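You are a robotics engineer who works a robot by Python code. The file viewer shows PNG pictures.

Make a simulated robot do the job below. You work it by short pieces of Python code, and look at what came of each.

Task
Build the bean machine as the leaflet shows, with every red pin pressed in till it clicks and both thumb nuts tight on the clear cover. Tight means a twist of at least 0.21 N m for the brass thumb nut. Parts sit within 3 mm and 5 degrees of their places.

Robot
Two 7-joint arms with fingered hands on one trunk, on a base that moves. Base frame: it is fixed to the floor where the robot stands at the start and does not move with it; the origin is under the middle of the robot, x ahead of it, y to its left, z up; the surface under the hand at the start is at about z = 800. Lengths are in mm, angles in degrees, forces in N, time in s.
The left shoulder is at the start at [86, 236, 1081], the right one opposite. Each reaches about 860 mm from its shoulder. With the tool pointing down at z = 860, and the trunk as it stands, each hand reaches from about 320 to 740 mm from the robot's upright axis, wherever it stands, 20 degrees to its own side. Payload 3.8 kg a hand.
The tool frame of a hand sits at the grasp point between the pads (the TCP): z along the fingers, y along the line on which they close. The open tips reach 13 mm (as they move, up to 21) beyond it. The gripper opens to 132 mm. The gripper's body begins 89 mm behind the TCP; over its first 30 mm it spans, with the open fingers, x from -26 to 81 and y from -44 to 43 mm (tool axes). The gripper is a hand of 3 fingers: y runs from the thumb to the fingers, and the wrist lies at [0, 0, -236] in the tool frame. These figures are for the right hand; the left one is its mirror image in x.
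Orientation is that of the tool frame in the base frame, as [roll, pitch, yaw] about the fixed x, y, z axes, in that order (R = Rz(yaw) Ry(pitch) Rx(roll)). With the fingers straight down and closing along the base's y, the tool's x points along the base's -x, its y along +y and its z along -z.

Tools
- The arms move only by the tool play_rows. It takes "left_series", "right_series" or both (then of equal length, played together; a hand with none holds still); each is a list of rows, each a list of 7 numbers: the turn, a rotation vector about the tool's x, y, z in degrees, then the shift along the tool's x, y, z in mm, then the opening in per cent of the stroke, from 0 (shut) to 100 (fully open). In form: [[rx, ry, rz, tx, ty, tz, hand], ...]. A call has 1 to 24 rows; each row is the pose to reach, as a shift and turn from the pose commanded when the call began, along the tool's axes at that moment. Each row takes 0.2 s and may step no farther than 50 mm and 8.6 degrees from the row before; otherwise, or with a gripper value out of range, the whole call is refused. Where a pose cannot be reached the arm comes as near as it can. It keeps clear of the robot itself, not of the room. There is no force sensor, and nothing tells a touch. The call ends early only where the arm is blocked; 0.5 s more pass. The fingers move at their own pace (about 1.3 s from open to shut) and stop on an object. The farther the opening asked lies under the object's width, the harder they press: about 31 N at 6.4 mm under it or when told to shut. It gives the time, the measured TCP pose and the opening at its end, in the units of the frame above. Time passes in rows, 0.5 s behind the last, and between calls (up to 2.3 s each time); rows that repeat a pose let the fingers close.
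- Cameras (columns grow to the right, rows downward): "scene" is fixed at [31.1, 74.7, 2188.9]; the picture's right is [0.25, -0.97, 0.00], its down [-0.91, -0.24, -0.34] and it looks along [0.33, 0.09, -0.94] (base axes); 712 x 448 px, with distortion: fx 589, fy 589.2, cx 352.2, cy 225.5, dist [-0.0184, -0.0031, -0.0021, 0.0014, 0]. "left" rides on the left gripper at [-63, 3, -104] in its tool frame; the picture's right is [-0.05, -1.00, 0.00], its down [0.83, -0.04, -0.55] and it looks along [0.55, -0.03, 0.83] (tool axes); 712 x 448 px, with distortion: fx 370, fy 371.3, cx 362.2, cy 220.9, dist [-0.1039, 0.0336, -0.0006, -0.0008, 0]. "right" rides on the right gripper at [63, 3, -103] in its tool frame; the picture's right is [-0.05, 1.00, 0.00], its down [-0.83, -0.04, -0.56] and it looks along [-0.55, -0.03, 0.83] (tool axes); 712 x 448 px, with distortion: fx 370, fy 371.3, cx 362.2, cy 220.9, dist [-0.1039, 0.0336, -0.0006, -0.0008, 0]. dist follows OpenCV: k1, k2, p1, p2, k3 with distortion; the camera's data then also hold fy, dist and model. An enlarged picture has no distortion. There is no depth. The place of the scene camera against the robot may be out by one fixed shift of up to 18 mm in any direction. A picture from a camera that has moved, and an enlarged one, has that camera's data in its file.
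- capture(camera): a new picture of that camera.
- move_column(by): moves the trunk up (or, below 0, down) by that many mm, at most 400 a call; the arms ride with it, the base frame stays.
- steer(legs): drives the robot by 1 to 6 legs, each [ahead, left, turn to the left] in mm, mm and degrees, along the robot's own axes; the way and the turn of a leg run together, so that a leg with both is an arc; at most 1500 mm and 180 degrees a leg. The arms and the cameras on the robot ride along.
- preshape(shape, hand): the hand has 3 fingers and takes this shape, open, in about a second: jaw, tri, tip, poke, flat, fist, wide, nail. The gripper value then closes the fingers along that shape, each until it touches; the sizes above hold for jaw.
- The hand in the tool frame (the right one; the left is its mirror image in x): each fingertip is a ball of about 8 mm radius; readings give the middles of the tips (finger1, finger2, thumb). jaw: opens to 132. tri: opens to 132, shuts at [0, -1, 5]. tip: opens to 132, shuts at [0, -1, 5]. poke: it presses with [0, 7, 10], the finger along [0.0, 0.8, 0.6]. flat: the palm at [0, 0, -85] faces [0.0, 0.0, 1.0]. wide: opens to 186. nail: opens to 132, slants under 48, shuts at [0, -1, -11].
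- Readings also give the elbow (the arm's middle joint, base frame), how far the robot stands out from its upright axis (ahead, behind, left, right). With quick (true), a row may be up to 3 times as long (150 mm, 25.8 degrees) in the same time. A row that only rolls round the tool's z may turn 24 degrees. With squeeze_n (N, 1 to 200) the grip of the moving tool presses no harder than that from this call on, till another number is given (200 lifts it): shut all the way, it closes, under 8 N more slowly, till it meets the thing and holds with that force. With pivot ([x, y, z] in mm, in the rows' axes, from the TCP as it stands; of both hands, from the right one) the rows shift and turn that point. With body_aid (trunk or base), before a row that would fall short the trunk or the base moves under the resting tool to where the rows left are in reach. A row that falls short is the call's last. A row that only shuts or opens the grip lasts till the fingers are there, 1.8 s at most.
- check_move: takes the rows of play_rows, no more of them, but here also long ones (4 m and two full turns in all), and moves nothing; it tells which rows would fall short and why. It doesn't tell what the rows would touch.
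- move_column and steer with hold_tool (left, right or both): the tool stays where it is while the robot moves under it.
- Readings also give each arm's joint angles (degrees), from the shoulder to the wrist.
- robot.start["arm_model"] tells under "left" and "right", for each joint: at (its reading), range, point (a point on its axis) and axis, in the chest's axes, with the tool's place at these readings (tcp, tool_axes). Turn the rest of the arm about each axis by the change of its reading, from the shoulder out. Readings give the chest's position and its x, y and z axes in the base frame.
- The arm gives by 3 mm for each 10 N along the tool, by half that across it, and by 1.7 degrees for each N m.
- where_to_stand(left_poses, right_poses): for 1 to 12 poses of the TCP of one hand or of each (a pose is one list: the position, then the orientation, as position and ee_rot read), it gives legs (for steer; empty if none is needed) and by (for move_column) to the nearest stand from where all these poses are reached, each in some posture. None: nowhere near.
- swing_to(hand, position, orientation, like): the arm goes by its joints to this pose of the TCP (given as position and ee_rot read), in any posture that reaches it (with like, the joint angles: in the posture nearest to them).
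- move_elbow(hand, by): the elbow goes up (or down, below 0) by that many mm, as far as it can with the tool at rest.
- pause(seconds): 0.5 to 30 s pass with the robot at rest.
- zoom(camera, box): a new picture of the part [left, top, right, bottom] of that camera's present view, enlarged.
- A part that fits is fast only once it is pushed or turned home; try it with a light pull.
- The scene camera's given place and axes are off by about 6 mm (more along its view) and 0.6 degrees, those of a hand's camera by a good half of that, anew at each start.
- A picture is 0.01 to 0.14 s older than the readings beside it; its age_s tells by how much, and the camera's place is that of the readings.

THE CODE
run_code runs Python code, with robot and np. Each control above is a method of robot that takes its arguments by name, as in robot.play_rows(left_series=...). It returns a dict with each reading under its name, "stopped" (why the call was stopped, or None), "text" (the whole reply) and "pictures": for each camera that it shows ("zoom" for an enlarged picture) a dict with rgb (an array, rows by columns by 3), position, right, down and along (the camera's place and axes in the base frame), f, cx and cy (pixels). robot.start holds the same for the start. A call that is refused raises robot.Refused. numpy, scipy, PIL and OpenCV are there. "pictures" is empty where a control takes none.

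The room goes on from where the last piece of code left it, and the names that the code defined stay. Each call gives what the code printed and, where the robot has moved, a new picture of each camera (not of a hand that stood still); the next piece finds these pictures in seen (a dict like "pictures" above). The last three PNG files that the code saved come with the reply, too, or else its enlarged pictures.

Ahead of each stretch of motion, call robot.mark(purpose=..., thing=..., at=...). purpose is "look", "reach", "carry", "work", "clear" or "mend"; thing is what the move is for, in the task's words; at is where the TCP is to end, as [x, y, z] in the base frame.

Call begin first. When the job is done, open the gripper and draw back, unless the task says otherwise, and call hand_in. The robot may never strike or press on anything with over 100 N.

Request:
begin()

```text
The code runs in /workdir/runs/start0.
t: 0.0
left_position: [370.3, 367.5, 1083.2]
left_ee_rot: [-179.9, 0.0, -179.9]
left_grip_width: 131.7
left_shape: jaw
left_fingertips: [[-11.4, 73.6, 4.6], [11.6, 73.7, 5.1], [0.7, -75.0, 4.0]]
left_joint angles: [102.2, 104.7, -38.1, 112.8, -59.8, 115.2, -45.2]
left_elbow: [165.4, 534.9, 1179.4]
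right_position: [370.6, -19.3, 1042.6]
right_ee_rot: [179.9, -0.1, 180.0]
right_grip_width: 131.9
right_shape: jaw
right_fingertips: [[12.5, 73.8, 5.4], [-11.1, 74.3, 4.7], [0.2, -74.8, 3.8]]
right_joint angles: [123.3, 43.3, -52.1, 110.2, 111.4, -109.8, 10.6]
right_elbow: [395.4, -294.9, 1169.5]
trunk travel left (down, up): [-378.0, 103.0]
robot x, y, heading: [0.9, 2.0, -0.1]
stands out: [460.0, 280.0, 605.0, 360.0]
chest position: [40.6, 0.1, 1077.8]
chest axes: [[0.8956, 0.0, -0.4449], [0.0, 1.0, 0.0], [0.4449, 0.0, 0.8956]]
at 0 s; pictures: scene, right, left
```

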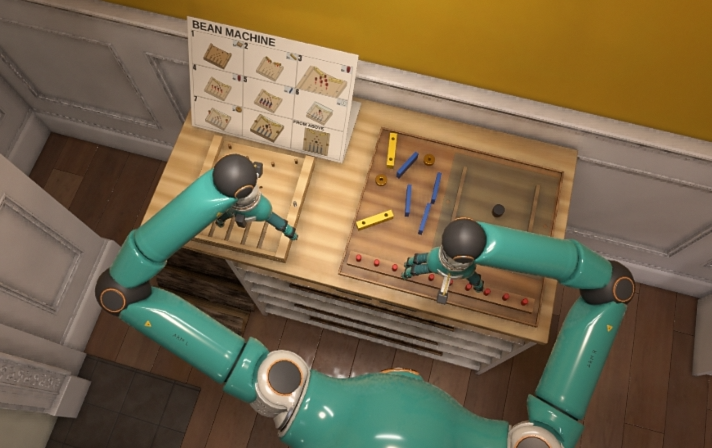

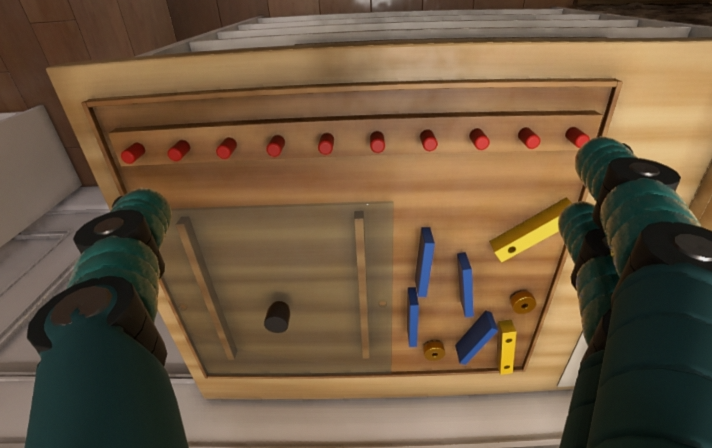

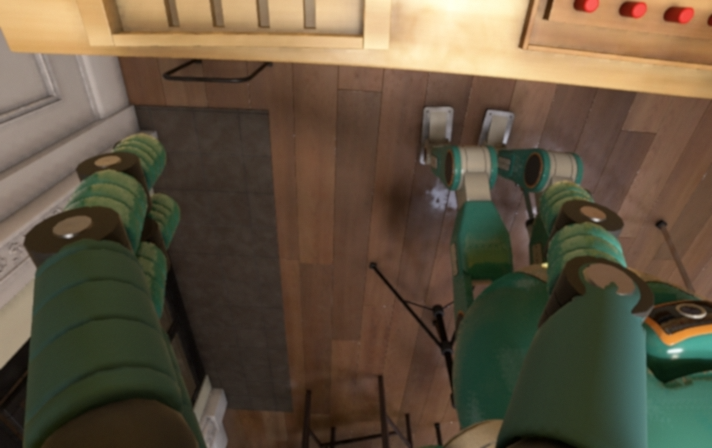

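```python
from PIL import Image
import cv2
def save(p,name,s=1):
    im=Image.fromarray(p['rgb'])
    if s!=1: im=im.resize((int(im.width*s),int(im.height*s)),Image.LANCZOS)
    im.save(name)
print(robot.start.keys())
print(robot.start['arm_model'])
r=robot.zoom(camera='scene',box=[180,10,370,170]); p=r['pictures']['zoom']; print(r['text']); print({k:v for k,v in p.items() if k!='rgb'},p['rgb'].shape)
save(p,'a.png',2)
r=robot.zoom(camera='scene',box=[330,110,590,340]); p=r['pictures']['zoom']; save(p,'b.png',2)
r=robot.zoom(camera='scene',box=[170,120,340,280]); p=r['pictures']['zoom']; save(p,'c.png',2)
```

```text
dict_keys(['stopped', 'text', 't', 'left_position', 'left_ee_rot', 'left_grip_width', 'left_shape', 'left_fingertips', 'left_joint angles', 'left_elbow', 'right_position', 'right_ee_rot', 'right_grip_width', 'right_shape', 'right_fingertips', 'right_joint angles', 'right_elbow', 'trunk travel left (down, up)', 'robot x, y, heading', 'stands out', 'chest position', 'chest axes', 'pictures', 'arm_model'])
{'left': {'at': [102.21, 104.75, -38.08, 112.75, -59.85, 115.16, -45.17], 'range': [[-66.0, 170.0], [-23.0, 147.0], [-147.0, 147.0], [2.0, 144.0], [-164.0, 164.0], [-115.0, 115.0], [-172.0, 172.0]], 'point': [[20.0, 173.9, 0.0], [39.9, 235.6, 23.6], [44.0, 327.7, 53.0], [66.3, 533.9, 146.8], [109.1, 495.9, 228.4], [187.2, 367.1, 363.6], [211.7, 367.0, 314.4]], 'axis': [[0.0, -0.9553, -0.2955], [-0.2116, -0.2888, 0.9337], [-0.0416, -0.9518, -0.3039], [0.8991, 0.0969, -0.4268], [-0.3857, 0.6365, -0.668], [0.6305, 0.7104, 0.3128], [-0.4457, 0.0015, 0.8952]], 'slides': [False, False, False, False, False, False, False], 'tcp': [292.5, 366.7, 152.0], 'tool_axes': [[-0.8952, -0.0016, -0.4457], [-0.0007, 1.0, -0.002], [0.4457, -0.0015, -0.8952]]}, 'right': {'at': [123.33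, 43.31, -52.06, 110.16, 111.44, -109.76, 10.58], 'range': [[-66.0, 170.0], [-23.0, 147.0], [-147.0, 147.0], [2.0, 144.0], [-164.0, 164.0], [-115.0, 115.0], [-172.0, 172.0]], 'point': [[20.0, -173.9, 0.0], [37.0, -233.6, 30.2], [109.6, -260.2, 88.4], [277.5, -296.0, 237.8], [268.9, -206.5, 281.0], [207.5, -19.3, 327.1], [231.9, -19.2, 277.8]], 'axis': [[0.0, -0.9553, 0.2955], [0.5495, -0.2469, -0.7982], [0.7502, -0.2748, 0.6014], [-0.6595, -0.3767, 0.6505], [-0.3034, 0.9252, 0.2281], [0.8812, 0.1814, 0.4366], [0.4438, 0.0011, -0.8961]], 'slides': [False, False, False, False, False, False, False], 'tcp': [312.4, -19.0, 115.3], 'tool_axes': [[-0.8961, 0.0023, -0.4438], [0.0015, 1.0, 0.002], [0.4438, 0.0011, -0.8961]]}}
2.80 times; it has an f, cx and cy of its own
{'position': array([  31.1,   74.7, 2188.9]), 'right': array([ 0.2521, -0.9677,  0.    ]), 'down': array([-0.9097, -0.2369, -0.3411]), 'along': array([ 0.3301,  0.086 , -0.94  ]), 'f': 1647.9, 'cx': 573.1, 'cy': 604.1, 'age_s': 0.078} (449, 712, 3)
at 0 s; pictures: a.png, b.png, c.png
```

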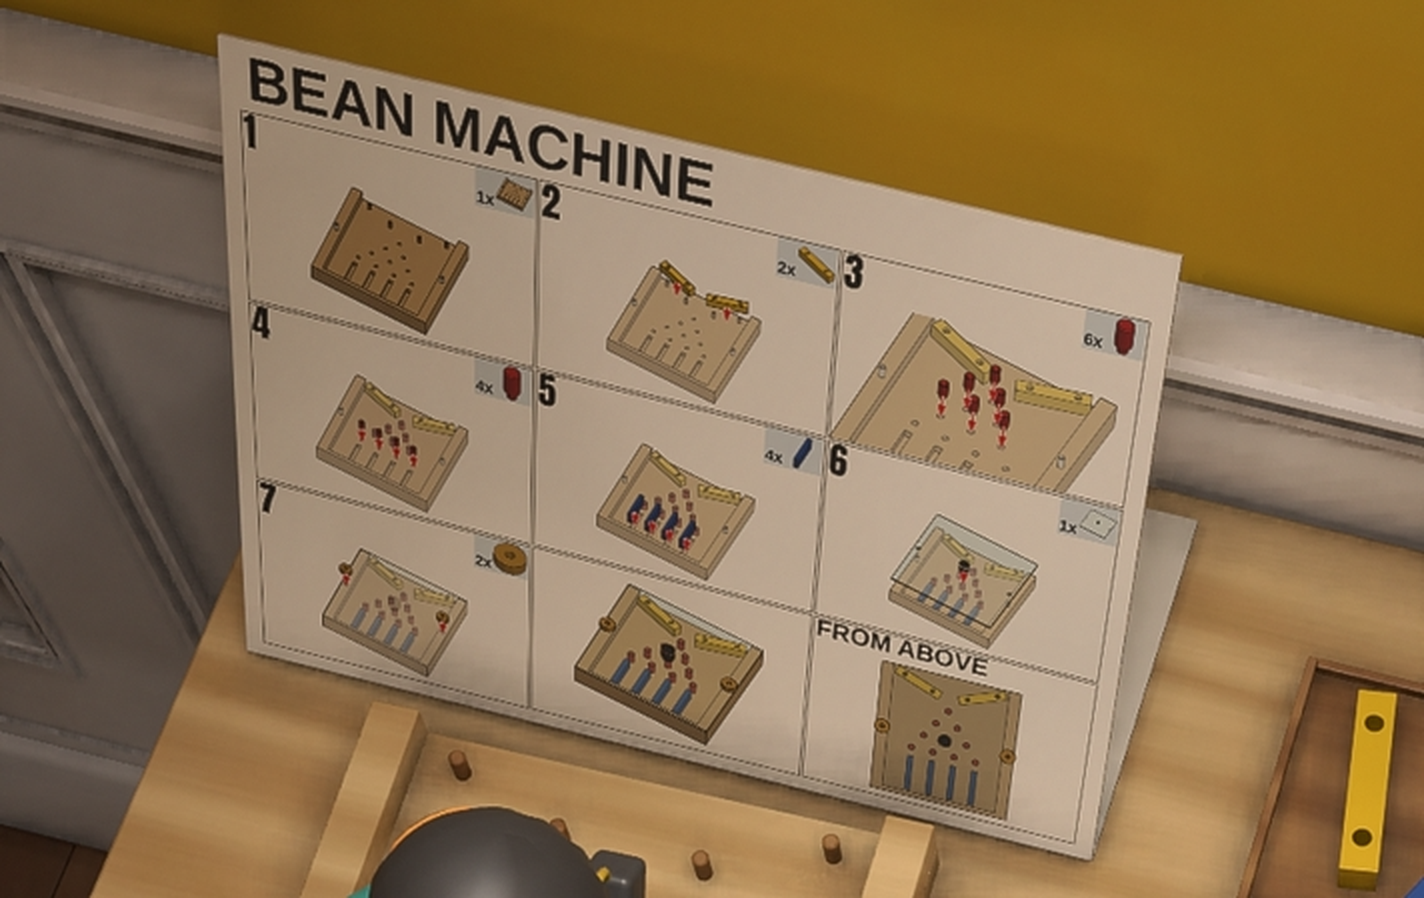

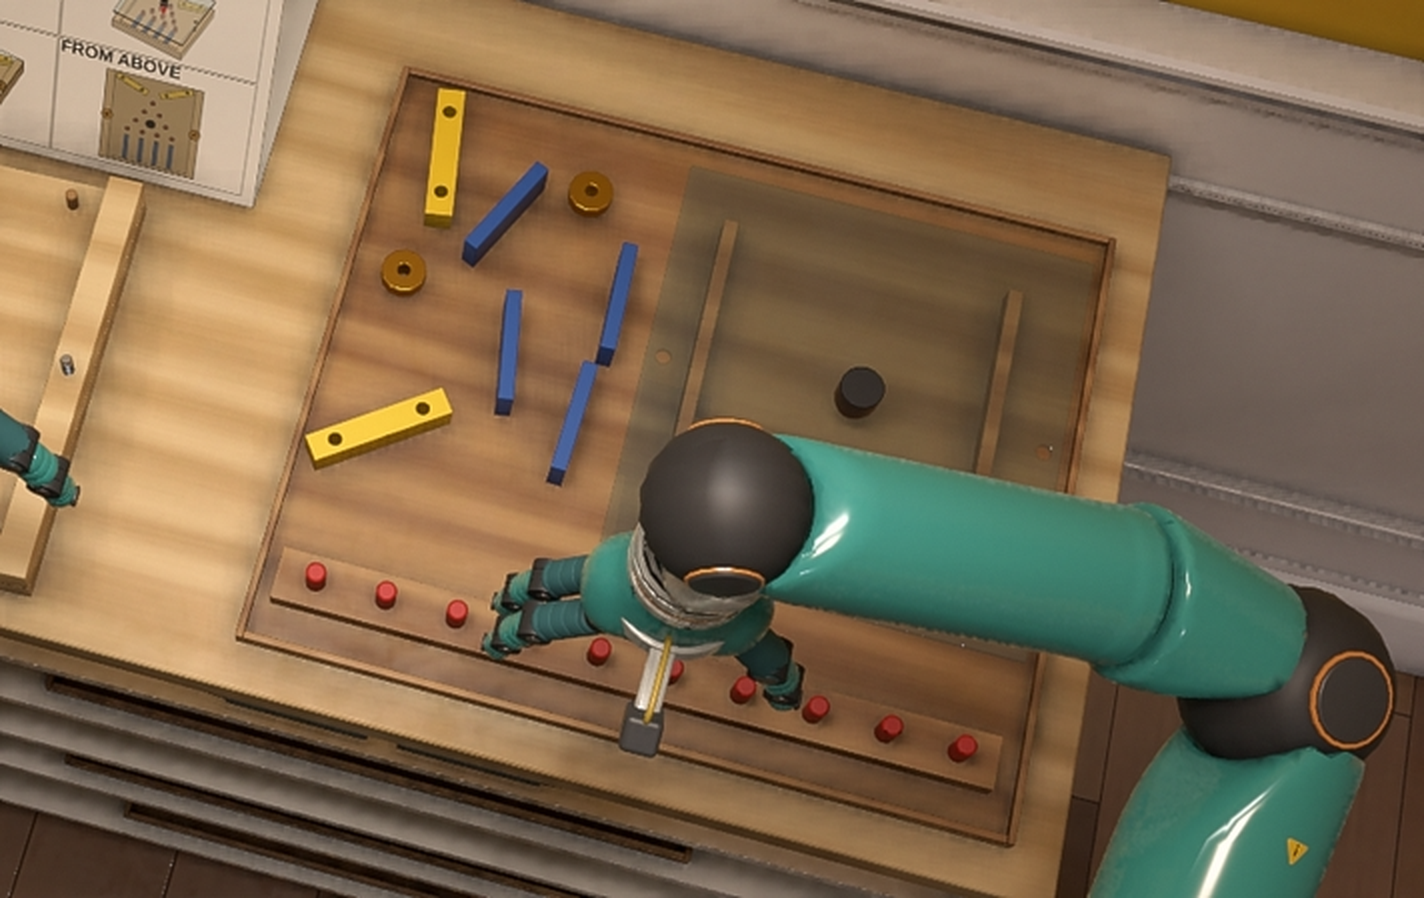

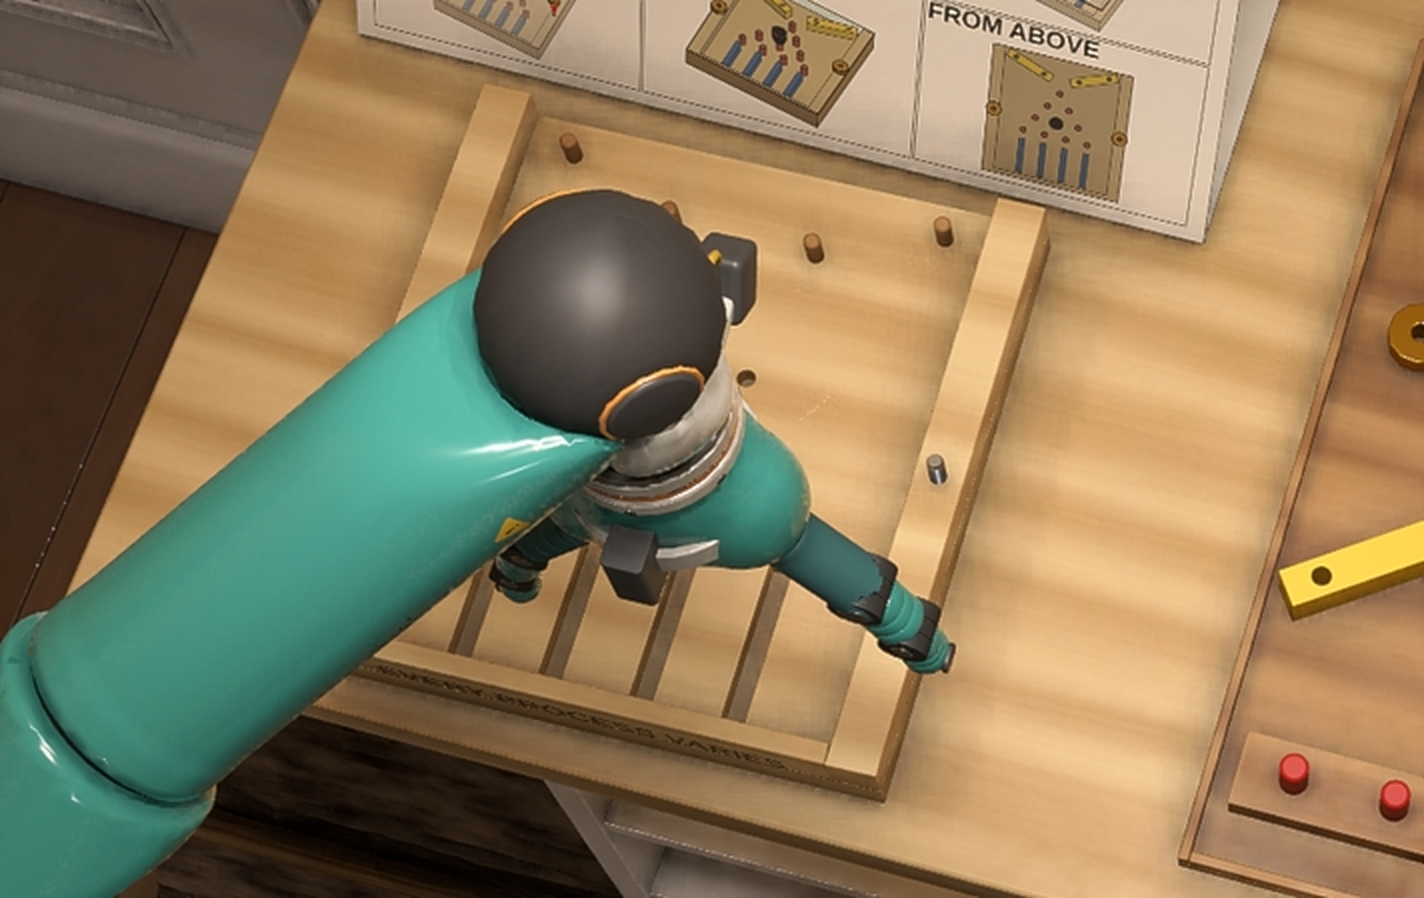

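```python
def z(cam,box,name=None,s=2):
    r=robot.zoom(camera=cam,box=box); p=r['pictures']['zoom']
    if name: save(p,name,s)
    return p
z('scene',[185,30,290,100],'a.png')
z('scene',[255,45,365,125],'b.png')
z('scene',[235,95,355,165],'c.png')
```

```text
at 0 s; pictures: a.png, b.png, c.png
```

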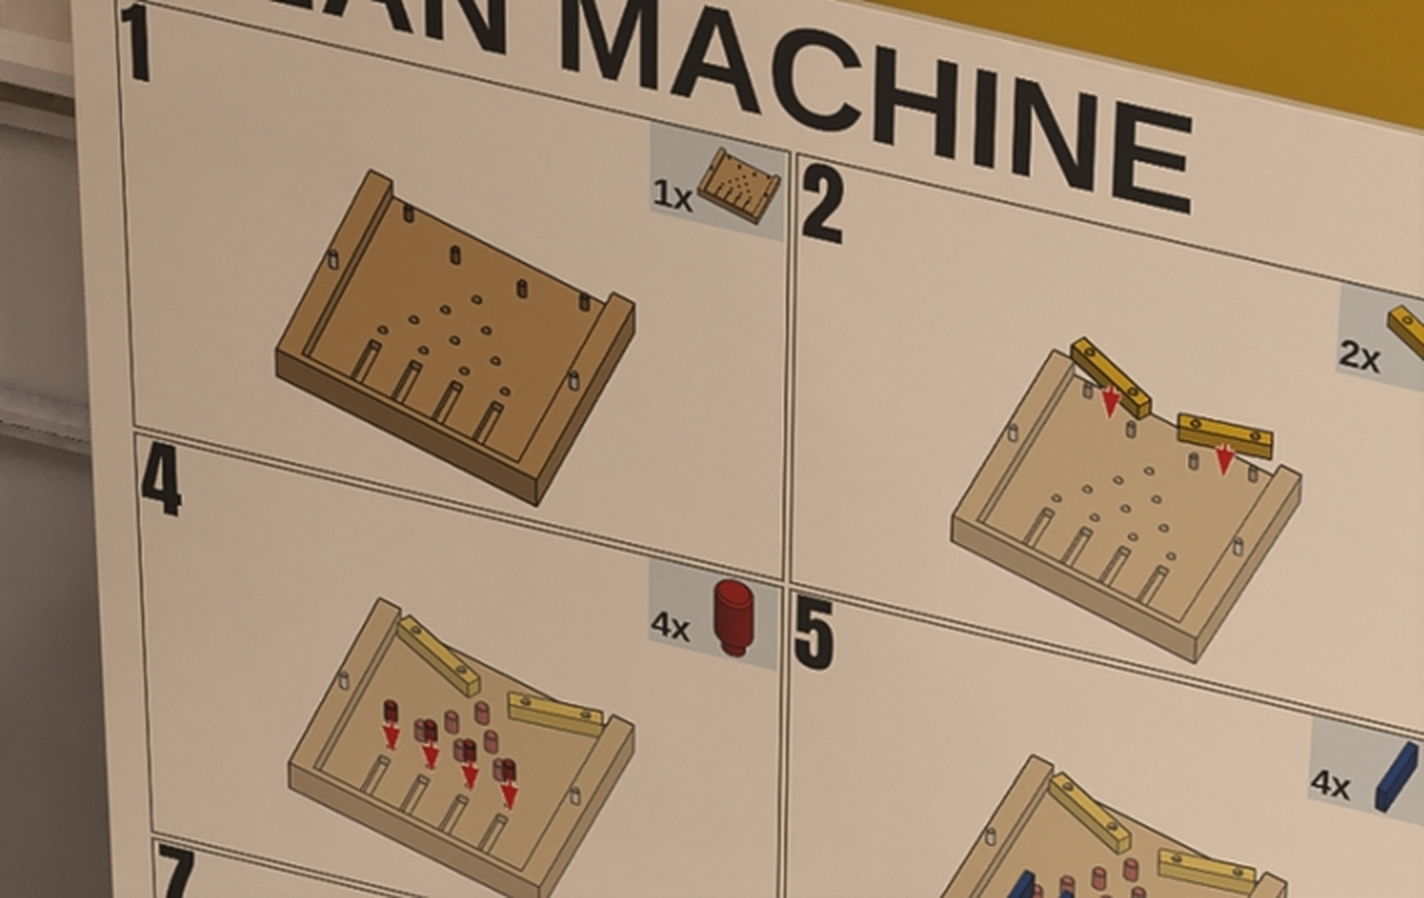

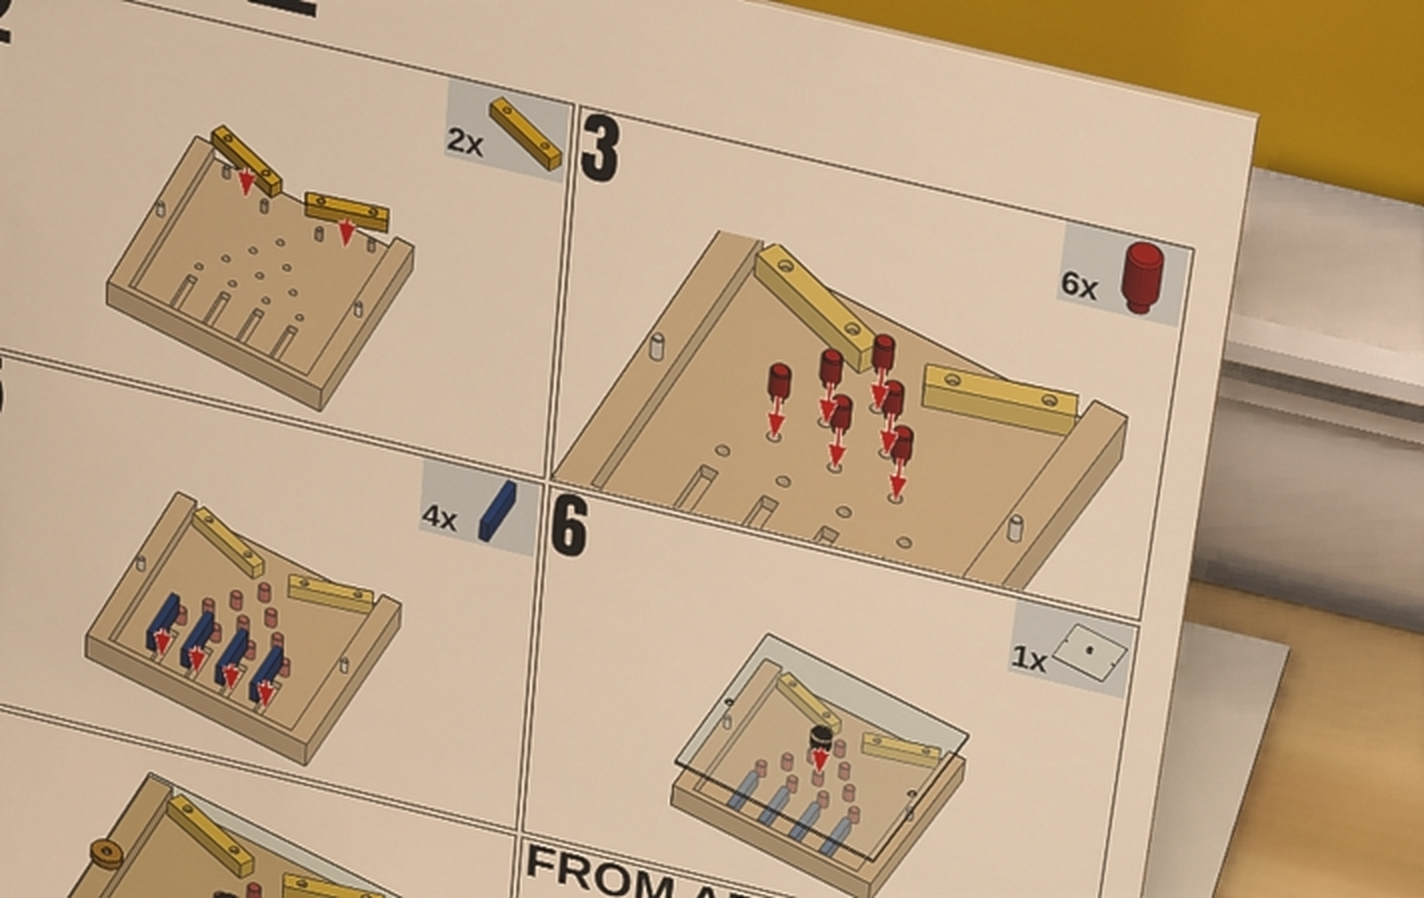

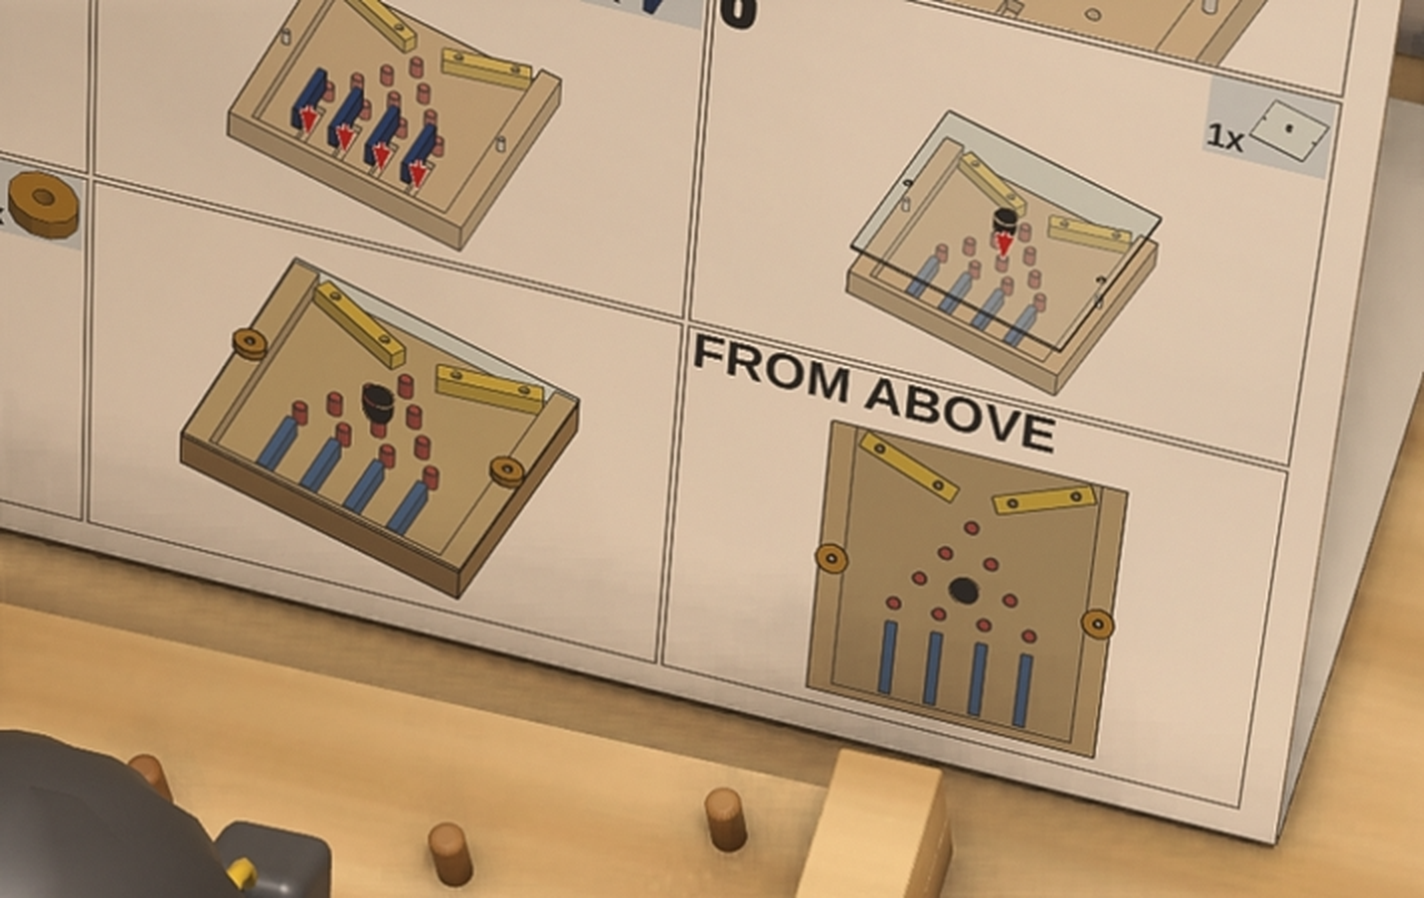

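```python
from scipy.spatial.transform import Rotation as Rot
np.set_printoptions(precision=2,suppress=True,linewidth=160)
DIST={'scene':[-0.0184,-0.0031,-0.0021,0.0014,0],'left':[-0.1039,0.0336,-0.0006,-0.0008,0],'right':[-0.1039,0.0336,-0.0006,-0.0008,0]}
def K(p): return np.array([[p['f'],0,p['cx']],[0,p.get('fy',p['f']),p['cy']],[0,0,1.]])
def Rc(p): return np.array([p['right'],p['down'],p['along']]).T
def ray(p,u,v):
    d=p.get('dist',None)
    if d is not None:
        x,y=cv2.undistortPoints(np.array([[[u,v]]],float),K(p),np.array(d,float))[0,0]
    else:
        x=(u-p['cx'])/p['f']; y=(v-p['cy'])/p.get('fy',p['f'])
    r=Rc(p)@np.array([x,y,1.]); return np.array(p['position'],float), r/np.linalg.norm(r)
def onz(p,u,v,zz):
    o,r=ray(p,u,v); return o+r*(zz-o[2])/r[2]
def proj(p,X):
    X=np.atleast_2d(np.array(X,float)); c=(X-np.array(p['position']))@Rc(p)
    d=p.get('dist',None)
    return cv2.projectPoints(c,np.zeros(3),np.zeros(3),K(p),np.array(d if d is not None else [0]*5,float))[0][:,0]
def tri(rays):
    A=np.zeros((3,3));b=np.zeros(3)
    for o,r in rays:
        M=np.eye(3)-np.outer(r,r);A+=M;b+=M@o
    X=np.linalg.solve(A,b)
    return X,[float(np.linalg.norm(np.cross(X-o,r))) for o,r in rays]
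S0=robot.start['pictures']
for k,p in S0.items(): print(k,{a:b for a,b in p.items() if a!='rgb'})
pa=z('right',[380,180,620,400],'a.png')
pb=z('right',[340,80,620,200],'b.png')
pc=z('right',[140,180,420,400],'c.png')
print({a:b for a,b in pa.items() if a!='rgb'})
```

```text
scene {'position': array([  31.1,   74.7, 2188.9]), 'right': array([ 0.25, -0.97,  0.  ]), 'down': array([-0.91, -0.24, -0.34]), 'along': array([ 0.33,  0.09, -0.94]), 'f': 589.0, 'cx': 352.2, 'cy': 225.5, 'fy': 589.2, 'dist': array([-0.02, -0.  , -0.  ,  0.  ,  0.  ]), 'model': 'radial', 'age_s': 0.078}
right {'position': array([ 308.5,  -15.9, 1144.6]), 'right': array([0.05, 1.  , 0.  ]), 'down': array([ 0.83, -0.04,  0.56]), 'along': array([ 0.55, -0.03, -0.83]), 'f': 370.0, 'cx': 362.2, 'cy': 220.9, 'fy': 371.3, 'dist': array([-0.1 ,  0.03, -0.  , -0.  ,  0.  ]), 'model': 'radial', 'age_s': 0.041}
left {'position': array([ 432.9,  369.6, 1187.4]), 'right': array([ 0.05, -1.  ,  0.  ]), 'down': array([-0.83, -0.04,  0.56]), 'along': array([-0.55, -0.03, -0.83]), 'f': 370.0, 'cx': 362.2, 'cy': 220.9, 'fy': 371.3, 'dist': array([-0.1 ,  0.03, -0.  , -0.  ,  0.  ]), 'model': 'radial', 'age_s': 0.044}
{'position': array([ 308.5,  -15.9, 1144.6]), 'right': array([0.05, 1.  , 0.  ]), 'down': array([ 0.83, -0.04,  0.56]), 'along': array([ 0.55, -0.03, -0.83]), 'f': 711.0, 'cx': 73.7, 'cy': 81.9, 'age_s': 0.041}
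at 0 s; pictures: a.png, b.png, c.png
```

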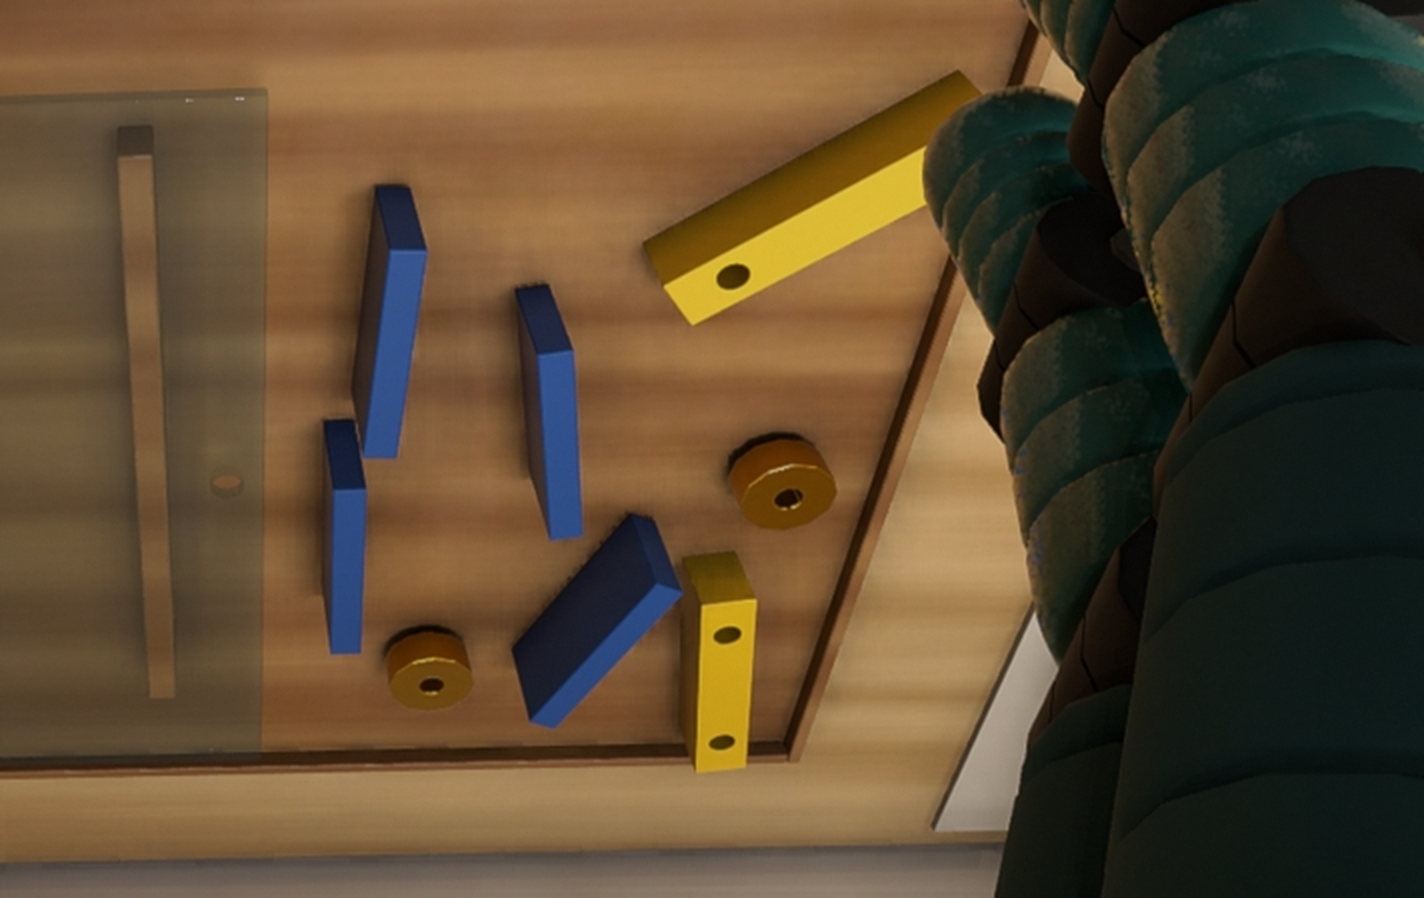

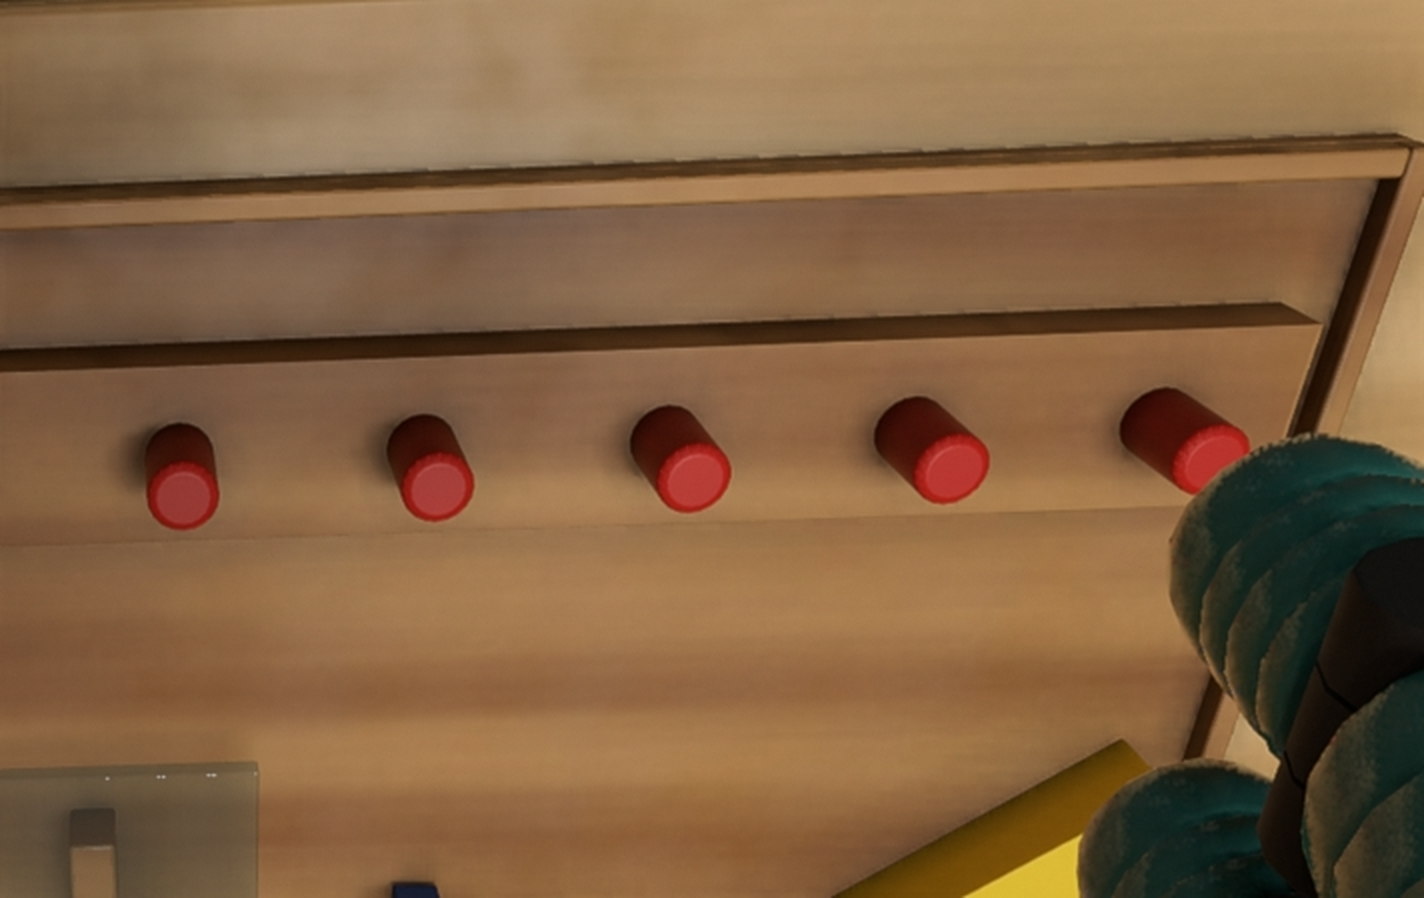

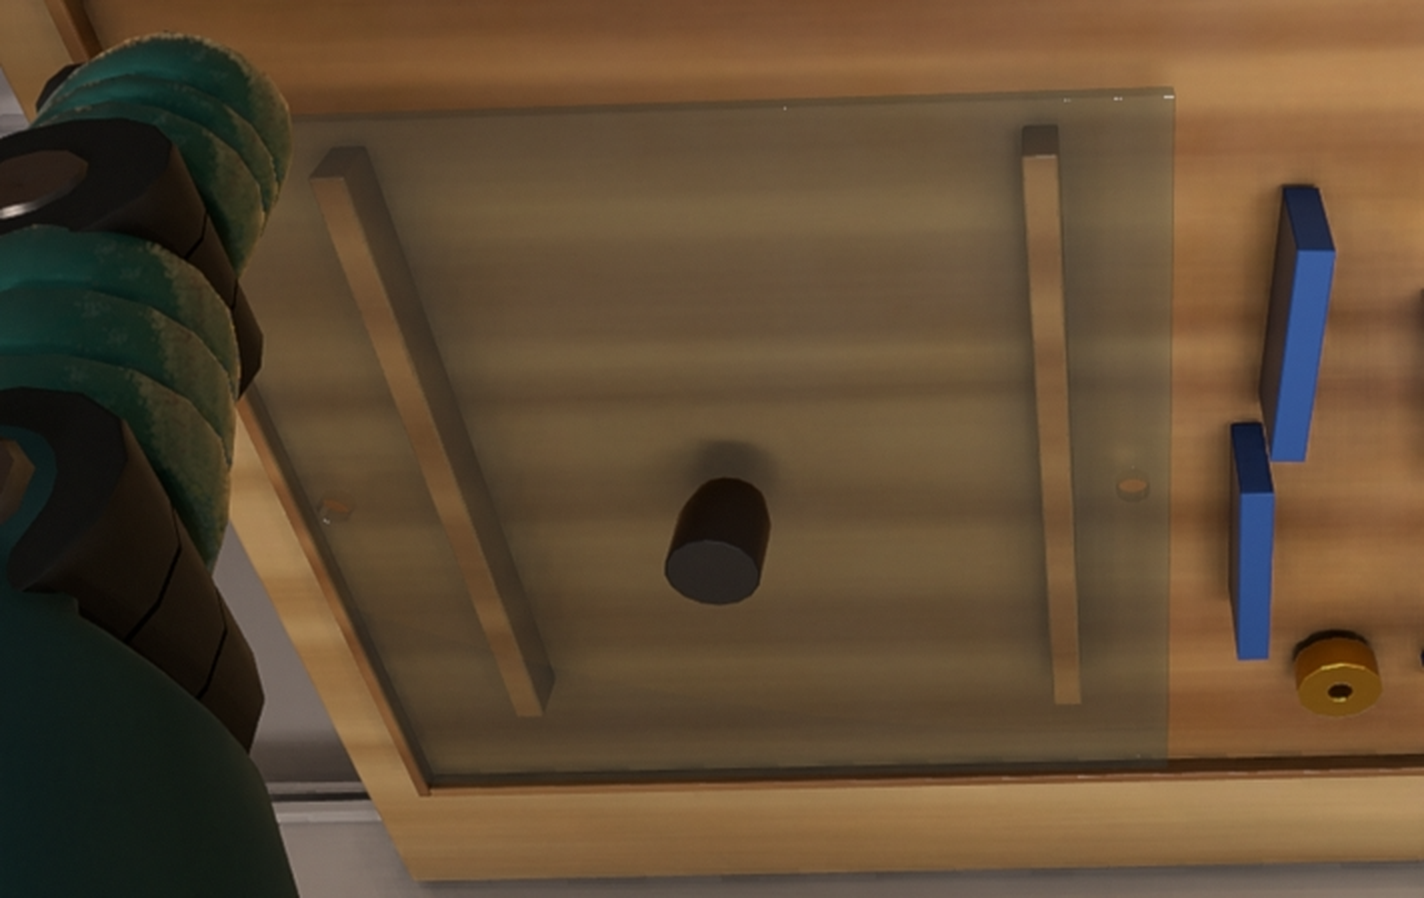

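```python
sb=z('scene',[330,110,590,340]); sc=z('scene',[170,120,340,280])
def r2(p,u,v,s=2): return ray(p,(u+.5)/s-.5,(v+.5)/s-.5)
def o2(p,u,v,zz,s=2): return onz(p,(u+.5)/s-.5,(v+.5)/s-.5,zz)
pairs={'nutA':((404,269),pa,(788,497)),'nutB':((591,190),pa,(431,685)),
'g1h1':((441,191),pa,(727,635)),'g1h2':((449,111),pa,(721,742)),'g2h':((423,408),pa,(733,276)),
'pin0':((316,572),pb,(1211,459)),'pin1':((386,591),pb,(952,468)),'pin2':((457,609),pb,(694,477)),'pin4':((600,647),pb,(182,495)),
'knob':((862,386),pc,(713,572)),'ch1':((663,357),pc,(1132,488)),'ch2':((1043,452),pc,(335,511)),
'tablecorner':((1170,157),pc,(420,880)),'traycorner':((1115,240),pc,(422,795))}
for k,(a,p,b) in pairs.items():
    print(k,*tri([r2(sb,*a),r2(p,*b)]))
for k,a in {'d1':(569,141),'d3':(812,240),'d4':(942,224),'studR':(935,461),'hole':(746,378),'railBR':(880,780),'railTR':(1046,209),'railTL':(484,86)}.items():
    print(k,o2(sc,*a,830))
```

```text
nutA [640.62 159.5  843.74] [0.9893633201757649, 0.9893633201756981]
nutB [726.29  56.14 843.14] [1.9206319073226636, 1.9206319073226439]
g1h1 [698.25 149.27 848.58] [1.17406785876285, 1.1740678587630067]
g1h2 [756.96 157.64 847.53] [1.092007872988735, 1.092007872988763]
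g2h [548.08 124.86 851.02] [0.6825231599659587, 0.6825231599659161]
pin0 [425.97 161.58 862.29] [1.052297285795448, 1.0522972857957766]
pin1 [424.19 117.72 864.99] [1.013972218945435, 1.0139722189455684]
pin2 [422.22  73.98 869.31] [0.517533762752808, 0.5175337627529505]
pin4 [412.89 -10.9  891.91] [1.126234764461689, 1.1262347644617021]
knob [ 625.74 -132.55  868.17] [3.283680388093933, 3.2836803880939383]
ch1 [620.72 -11.52 848.65] [2.458242804146805, 2.4582428041468107]
ch2 [ 625.85 -255.04  837.25] [3.8596279087066288, 3.859627908706628]
tablecorner [ 865.79 -310.96  814.63] [5.103840306667519, 5.103840306667647]
traycorner [ 788.11 -281.05  827.44] [4.140403678130194, 4.140403678130391]
d1 [642.08 562.43 830.  ]
d3 [622.02 438.97 830.  ]
d4 [644.73 383.89 830.  ]
studR [531.81 353.75 830.  ]
hole [549.  447.3 830. ]
railBR [383.99 334.55 830.  ]
railTR [664.04 339.99 830.  ]
railTL [659.28 609.8  830.  ]
at 0 s; pictures: 011_zoom.png, 012_zoom.png
```

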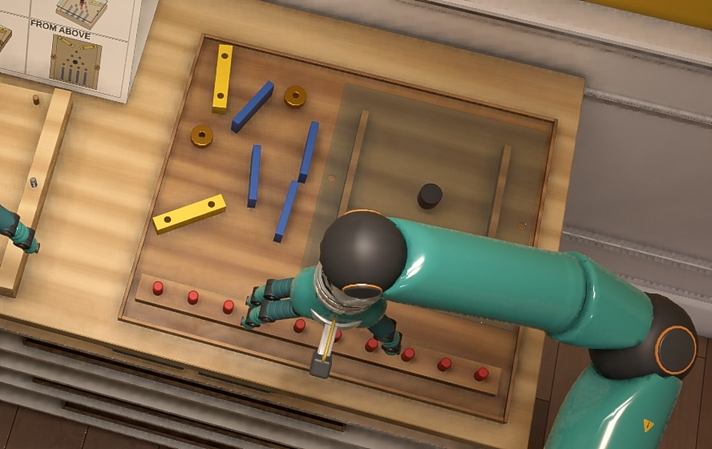

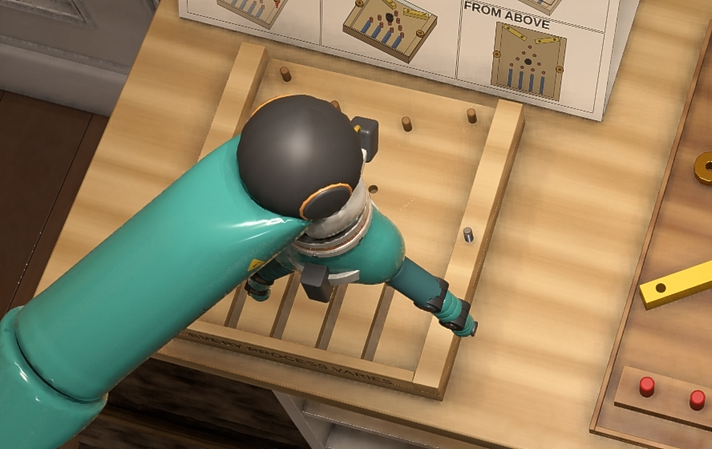

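```python
import time
def P(x,y,zz,yaw): return [x,y,zz,180,0,yaw]
tests={
'left all':[P(735,155,825,180),P(540,155,825,250),P(632,530,835,110),P(632,410,835,70),P(430,170,835,180),P(430,-235,835,180),P(640,-130,850,180),P(525,595,860,180),P(735,55,820,180)],
}
for k,v in tests.items():
    print(k,robot.where_to_stand(left_poses=v)['text'])
    print(k,robot.where_to_stand(right_poses=v)['text'])
for q in tests['left all']:
    print(q,robot.where_to_stand(left_poses=[q])['text'])
```

```text
left all legs: [[0.0, 0.0, -30.0]]
by: -100.0
left all legs: [[75.0, 300.0, 0.0], [0.0, 0.0, 30.0]]
by: -200.0
[735, 155, 825, 180, 0, 180] legs: [[75.0, 75.0, 0.0], [0.0, 0.0, -30.0]]
by: 0.0
[540, 155, 825, 180, 0, 250] legs: []
by: 0.0
[632, 530, 835, 180, 0, 110] legs: [[75.0, 150.0, 0.0]]
by: 0.0
[632, 410, 835, 180, 0, 70] legs: [[75.0, 75.0, 0.0]]
by: 0.0
[430, 170, 835, 180, 0, 180] legs: []
by: 0.0
[430, -235, 835, 180, 0, 180] legs: [[0.0, -150.0, 0.0]]
by: 0.0
[640, -130, 850, 180, 0, 180] legs: [[0.0, -75.0, 0.0], [0.0, 0.0, -30.0]]
by: 0.0
[525, 595, 860, 180, 0, 180] legs: [[75.0, 75.0, 0.0]]
by: 0.0
[735, 55, 820, 180, 0, 180] legs: [[75.0, 75.0, 0.0], [0.0, 0.0, -30.0]]
by: 0.0
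at 0 s; pictures: scene
```

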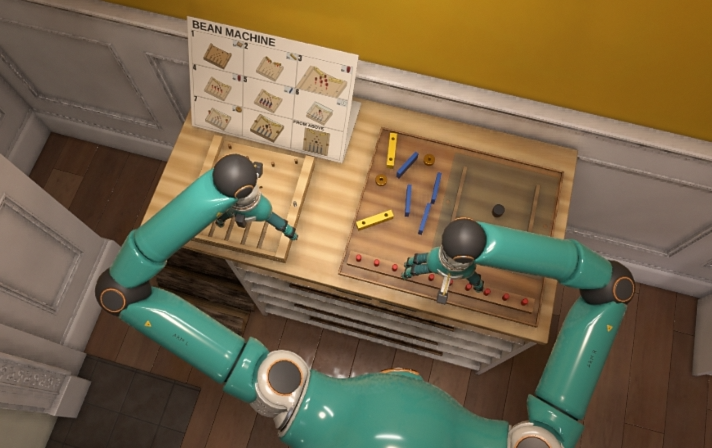

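```python
AM=robot.start['arm_model']
def fk_chest(side,q,full=False):
    m=AM[side]; T=np.eye(4); pts=[]
    for a0,qq,pt,ax in zip(m['at'],q,m['point'],m['axis']):
        pt=np.array(pt);R=Rot.from_rotvec(np.radians(qq-a0)*np.array(ax)/np.linalg.norm(ax)).as_matrix()
        pts.append(T[:3,:3]@pt+T[:3,3])
        D=np.eye(4);D[:3,:3]=R;D[:3,3]=pt-R@pt;T=T@D
    E=np.eye(4);E[:3,:3]=np.array(m['tool_axes']).T;E[:3,3]=m['tcp']
    return (T@E,pts) if full else T@E
def chestT(r):
    T=np.eye(4);T[:3,:3]=np.array(r['chest axes']).T;T[:3,3]=r['chest position'];return T
def poseT(pos,rpy):
    T=np.eye(4);T[:3,:3]=Rot.from_euler('xyz',rpy,degrees=True).as_matrix();T[:3,3]=pos;return T
C0=chestT(robot.start)
print(C0@fk_chest('left',AM['left']['at']))
from scipy.optimize import least_squares
def ik(side,C,T,q0,w=0.02):
    rg=np.array(AM[side]['range']); q0=np.clip(np.array(q0,float),rg[:,0]+.01,rg[:,1]-.01)
    def f(q):
        F=C@fk_chest(side,q)
        return np.r_[F[:3,3]-T[:3,3],Rot.from_matrix(T[:3,:3].T@F[:3,:3]).as_rotvec()*300,w*(q-q0)]
    s=least_squares(f,q0,bounds=(rg[:,0],rg[:,1]));return s.x,np.linalg.norm(s.fun[:6])
for th in (-20,-25):
    C=poseT([0,0,0],[0,0,th])@C0
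    print(th)
    for q in tests['left all']+[P(500,470,835,180),P(500,470,900,180),P(430,170,900,180),P(430,-235,900,180)]:
        qq,e=ik('left',C,poseT(q[:3],q[3:]),AM['left']['at'])
        print(q,qq.round(0),round(e,1),(C@np.r_[fk_chest('left',qq,True)[1][3],1])[:3].round())
L=S0['left']
for uv in [(440,107),(497,110),(440,170)]: print(onz(L,*uv,0))
for uv in [(10,52),(390,68),(700,93)]: print(onz(L,*uv,800))
for uv in [(50,68),(700,45),(207,399),(580,385)]: print(onz(S0['right'],*uv,800))
```

```text
[[  -1.     -0.      0.    370.19]
 [  -0.      1.     -0.    366.8 ]
 [  -0.     -0.     -1.   1083.8 ]
 [   0.      0.      0.      1.  ]]
-20
[735, 155, 825, 180, 0, 180] [ 95.  65. -62.  56. -93.  90. -57.] 0.0 [ 469.  293. 1063.]
[540, 155, 825, 180, 0, 250] [ 78.  89. -53. 115. -89.  84.  47.] 0.0 [ 396.  416. 1092.]
[632, 530, 835, 180, 0, 110] [  64.  101.  -58.   54.  -68.   79. -169.] 0.0 [ 346.  456. 1119.]
[632, 410, 835, 180, 0, 70] [  31.   95.   -7.   85.  -90.   86. -172.] 35.5 [ 328.  472. 1084.]
[430, 170, 835, 180, 0, 180] [ 76. 103. -54. 139. -87.  77. -10.] 0.0 [ 349.  450. 1139.]
[430, -235, 835, 180, 0, 180] [108.  24. -67.  83. -97.  95.  11.] 0.0 [ 457.   62. 1048.]
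[640, -130, 850, 180, 0, 180] [109.  36. -67.  56. -96.  93. -27.] 0.0 [ 478.  121. 1072.]
[525, 595, 860, 180, 0, 180] [  82.  121.  -94.   70.  -54.   69. -109.] 0.0 [ 264.  481. 1186.]
[735, 55, 820, 180, 0, 180] [101.  52. -65.  49. -95.  90. -51.] 0.0 [ 484.  218. 1060.]
[500, 470, 835, 180, 0, 180] [ 85. 128. -90. 102. -67.  62. -81.] 0.0 [ 232.  483. 1203.]
[500, 470, 900, 180, 0, 180] [ 92. 132. -85. 101. -67.  74. -81.] 0.0 [ 210.  487. 1205.]
[430, 170, 900, 180, 0, 180] [ 85. 106. -50. 138. -75.  84. -13.] 0.0 [ 336.  453. 1162.]
[430, -235, 900, 180, 0, 180] [115.  26. -66.  83. -91.  99.  11.] 0.0 [ 458.   59. 1092.]
-25
[735, 155, 825, 180, 0, 180] [ 89.  74. -59.  64. -91.  89. -54.] 0.0 [ 476.  304. 1068.]
[540, 155, 825, 180, 0, 250] [ 76.  99. -56. 119. -86.  77.  47.] 0.0 [ 398.  411. 1125.]
[632, 530, 835, 180, 0, 110] [  17.  107.  -22.   54.  -58.   75. -172.] 0.2 [ 353.  445. 1135.]
[632, 410, 835, 180, 0, 70] [ 160.  119. -147.   90.  -88.   76. -172.] 42.0 [ 328.  457. 1133.]
[430, 170, 835, 180, 0, 180] [ 78. 113. -61. 143. -85.  69. -12.] 0.0 [ 345.  438. 1175.]
[430, -235, 835, 180, 0, 180] [106.  31. -66.  89. -98.  96.  15.] 0.0 [ 478.   59. 1043.]
[640, -130, 850, 180, 0, 180] [105.  45. -65.  65. -96.  94. -23.] 0.0 [ 499.  133. 1067.]
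[525, 595, 860, 180, 0, 180] [  95.  128. -108.   70.  -55.   69. -111.] 0.0 [ 268.  470. 1185.]
[735, 55, 820, 180, 0, 180] [ 96.  62. -62.  58. -94.  90. -47.] 0.0 [ 496.  235. 1059.]
[500, 470, 835, 180, 0, 180] [  92.  135. -100.  102.  -68.   61.  -84.] 0.0 [ 232.  472. 1204.]
[500, 470, 900, 180, 0, 180] [ 98. 139. -93. 101. -69.  75. -83.] 0.0 [ 208.  476. 1201.]
[430, 170, 900, 180, 0, 180] [ 87. 118. -57. 142. -73.  78. -16.] 0.0 [ 324.  444. 1191.]
[430, -235, 900, 180, 0, 180] [113.  33. -64.  89. -91.  99.  15.] 0.0 [ 479.   56. 1088.]
[96.72 97.91  0.  ]
[100.27 -92.22   0.  ]
[-126.89   61.31    0.  ]
[362.35 726.67 800.  ]
[359.34 337.41 800.  ]
[361.11  -4.13 800.  ]
[ 353.03 -307.71  800.  ]
[364.28 288.23 800.  ]
[ 895.64 -317.88  800.  ]
[895.52 328.01 800.  ]
at 0 s; pictures: none, as the robot has not moved
```

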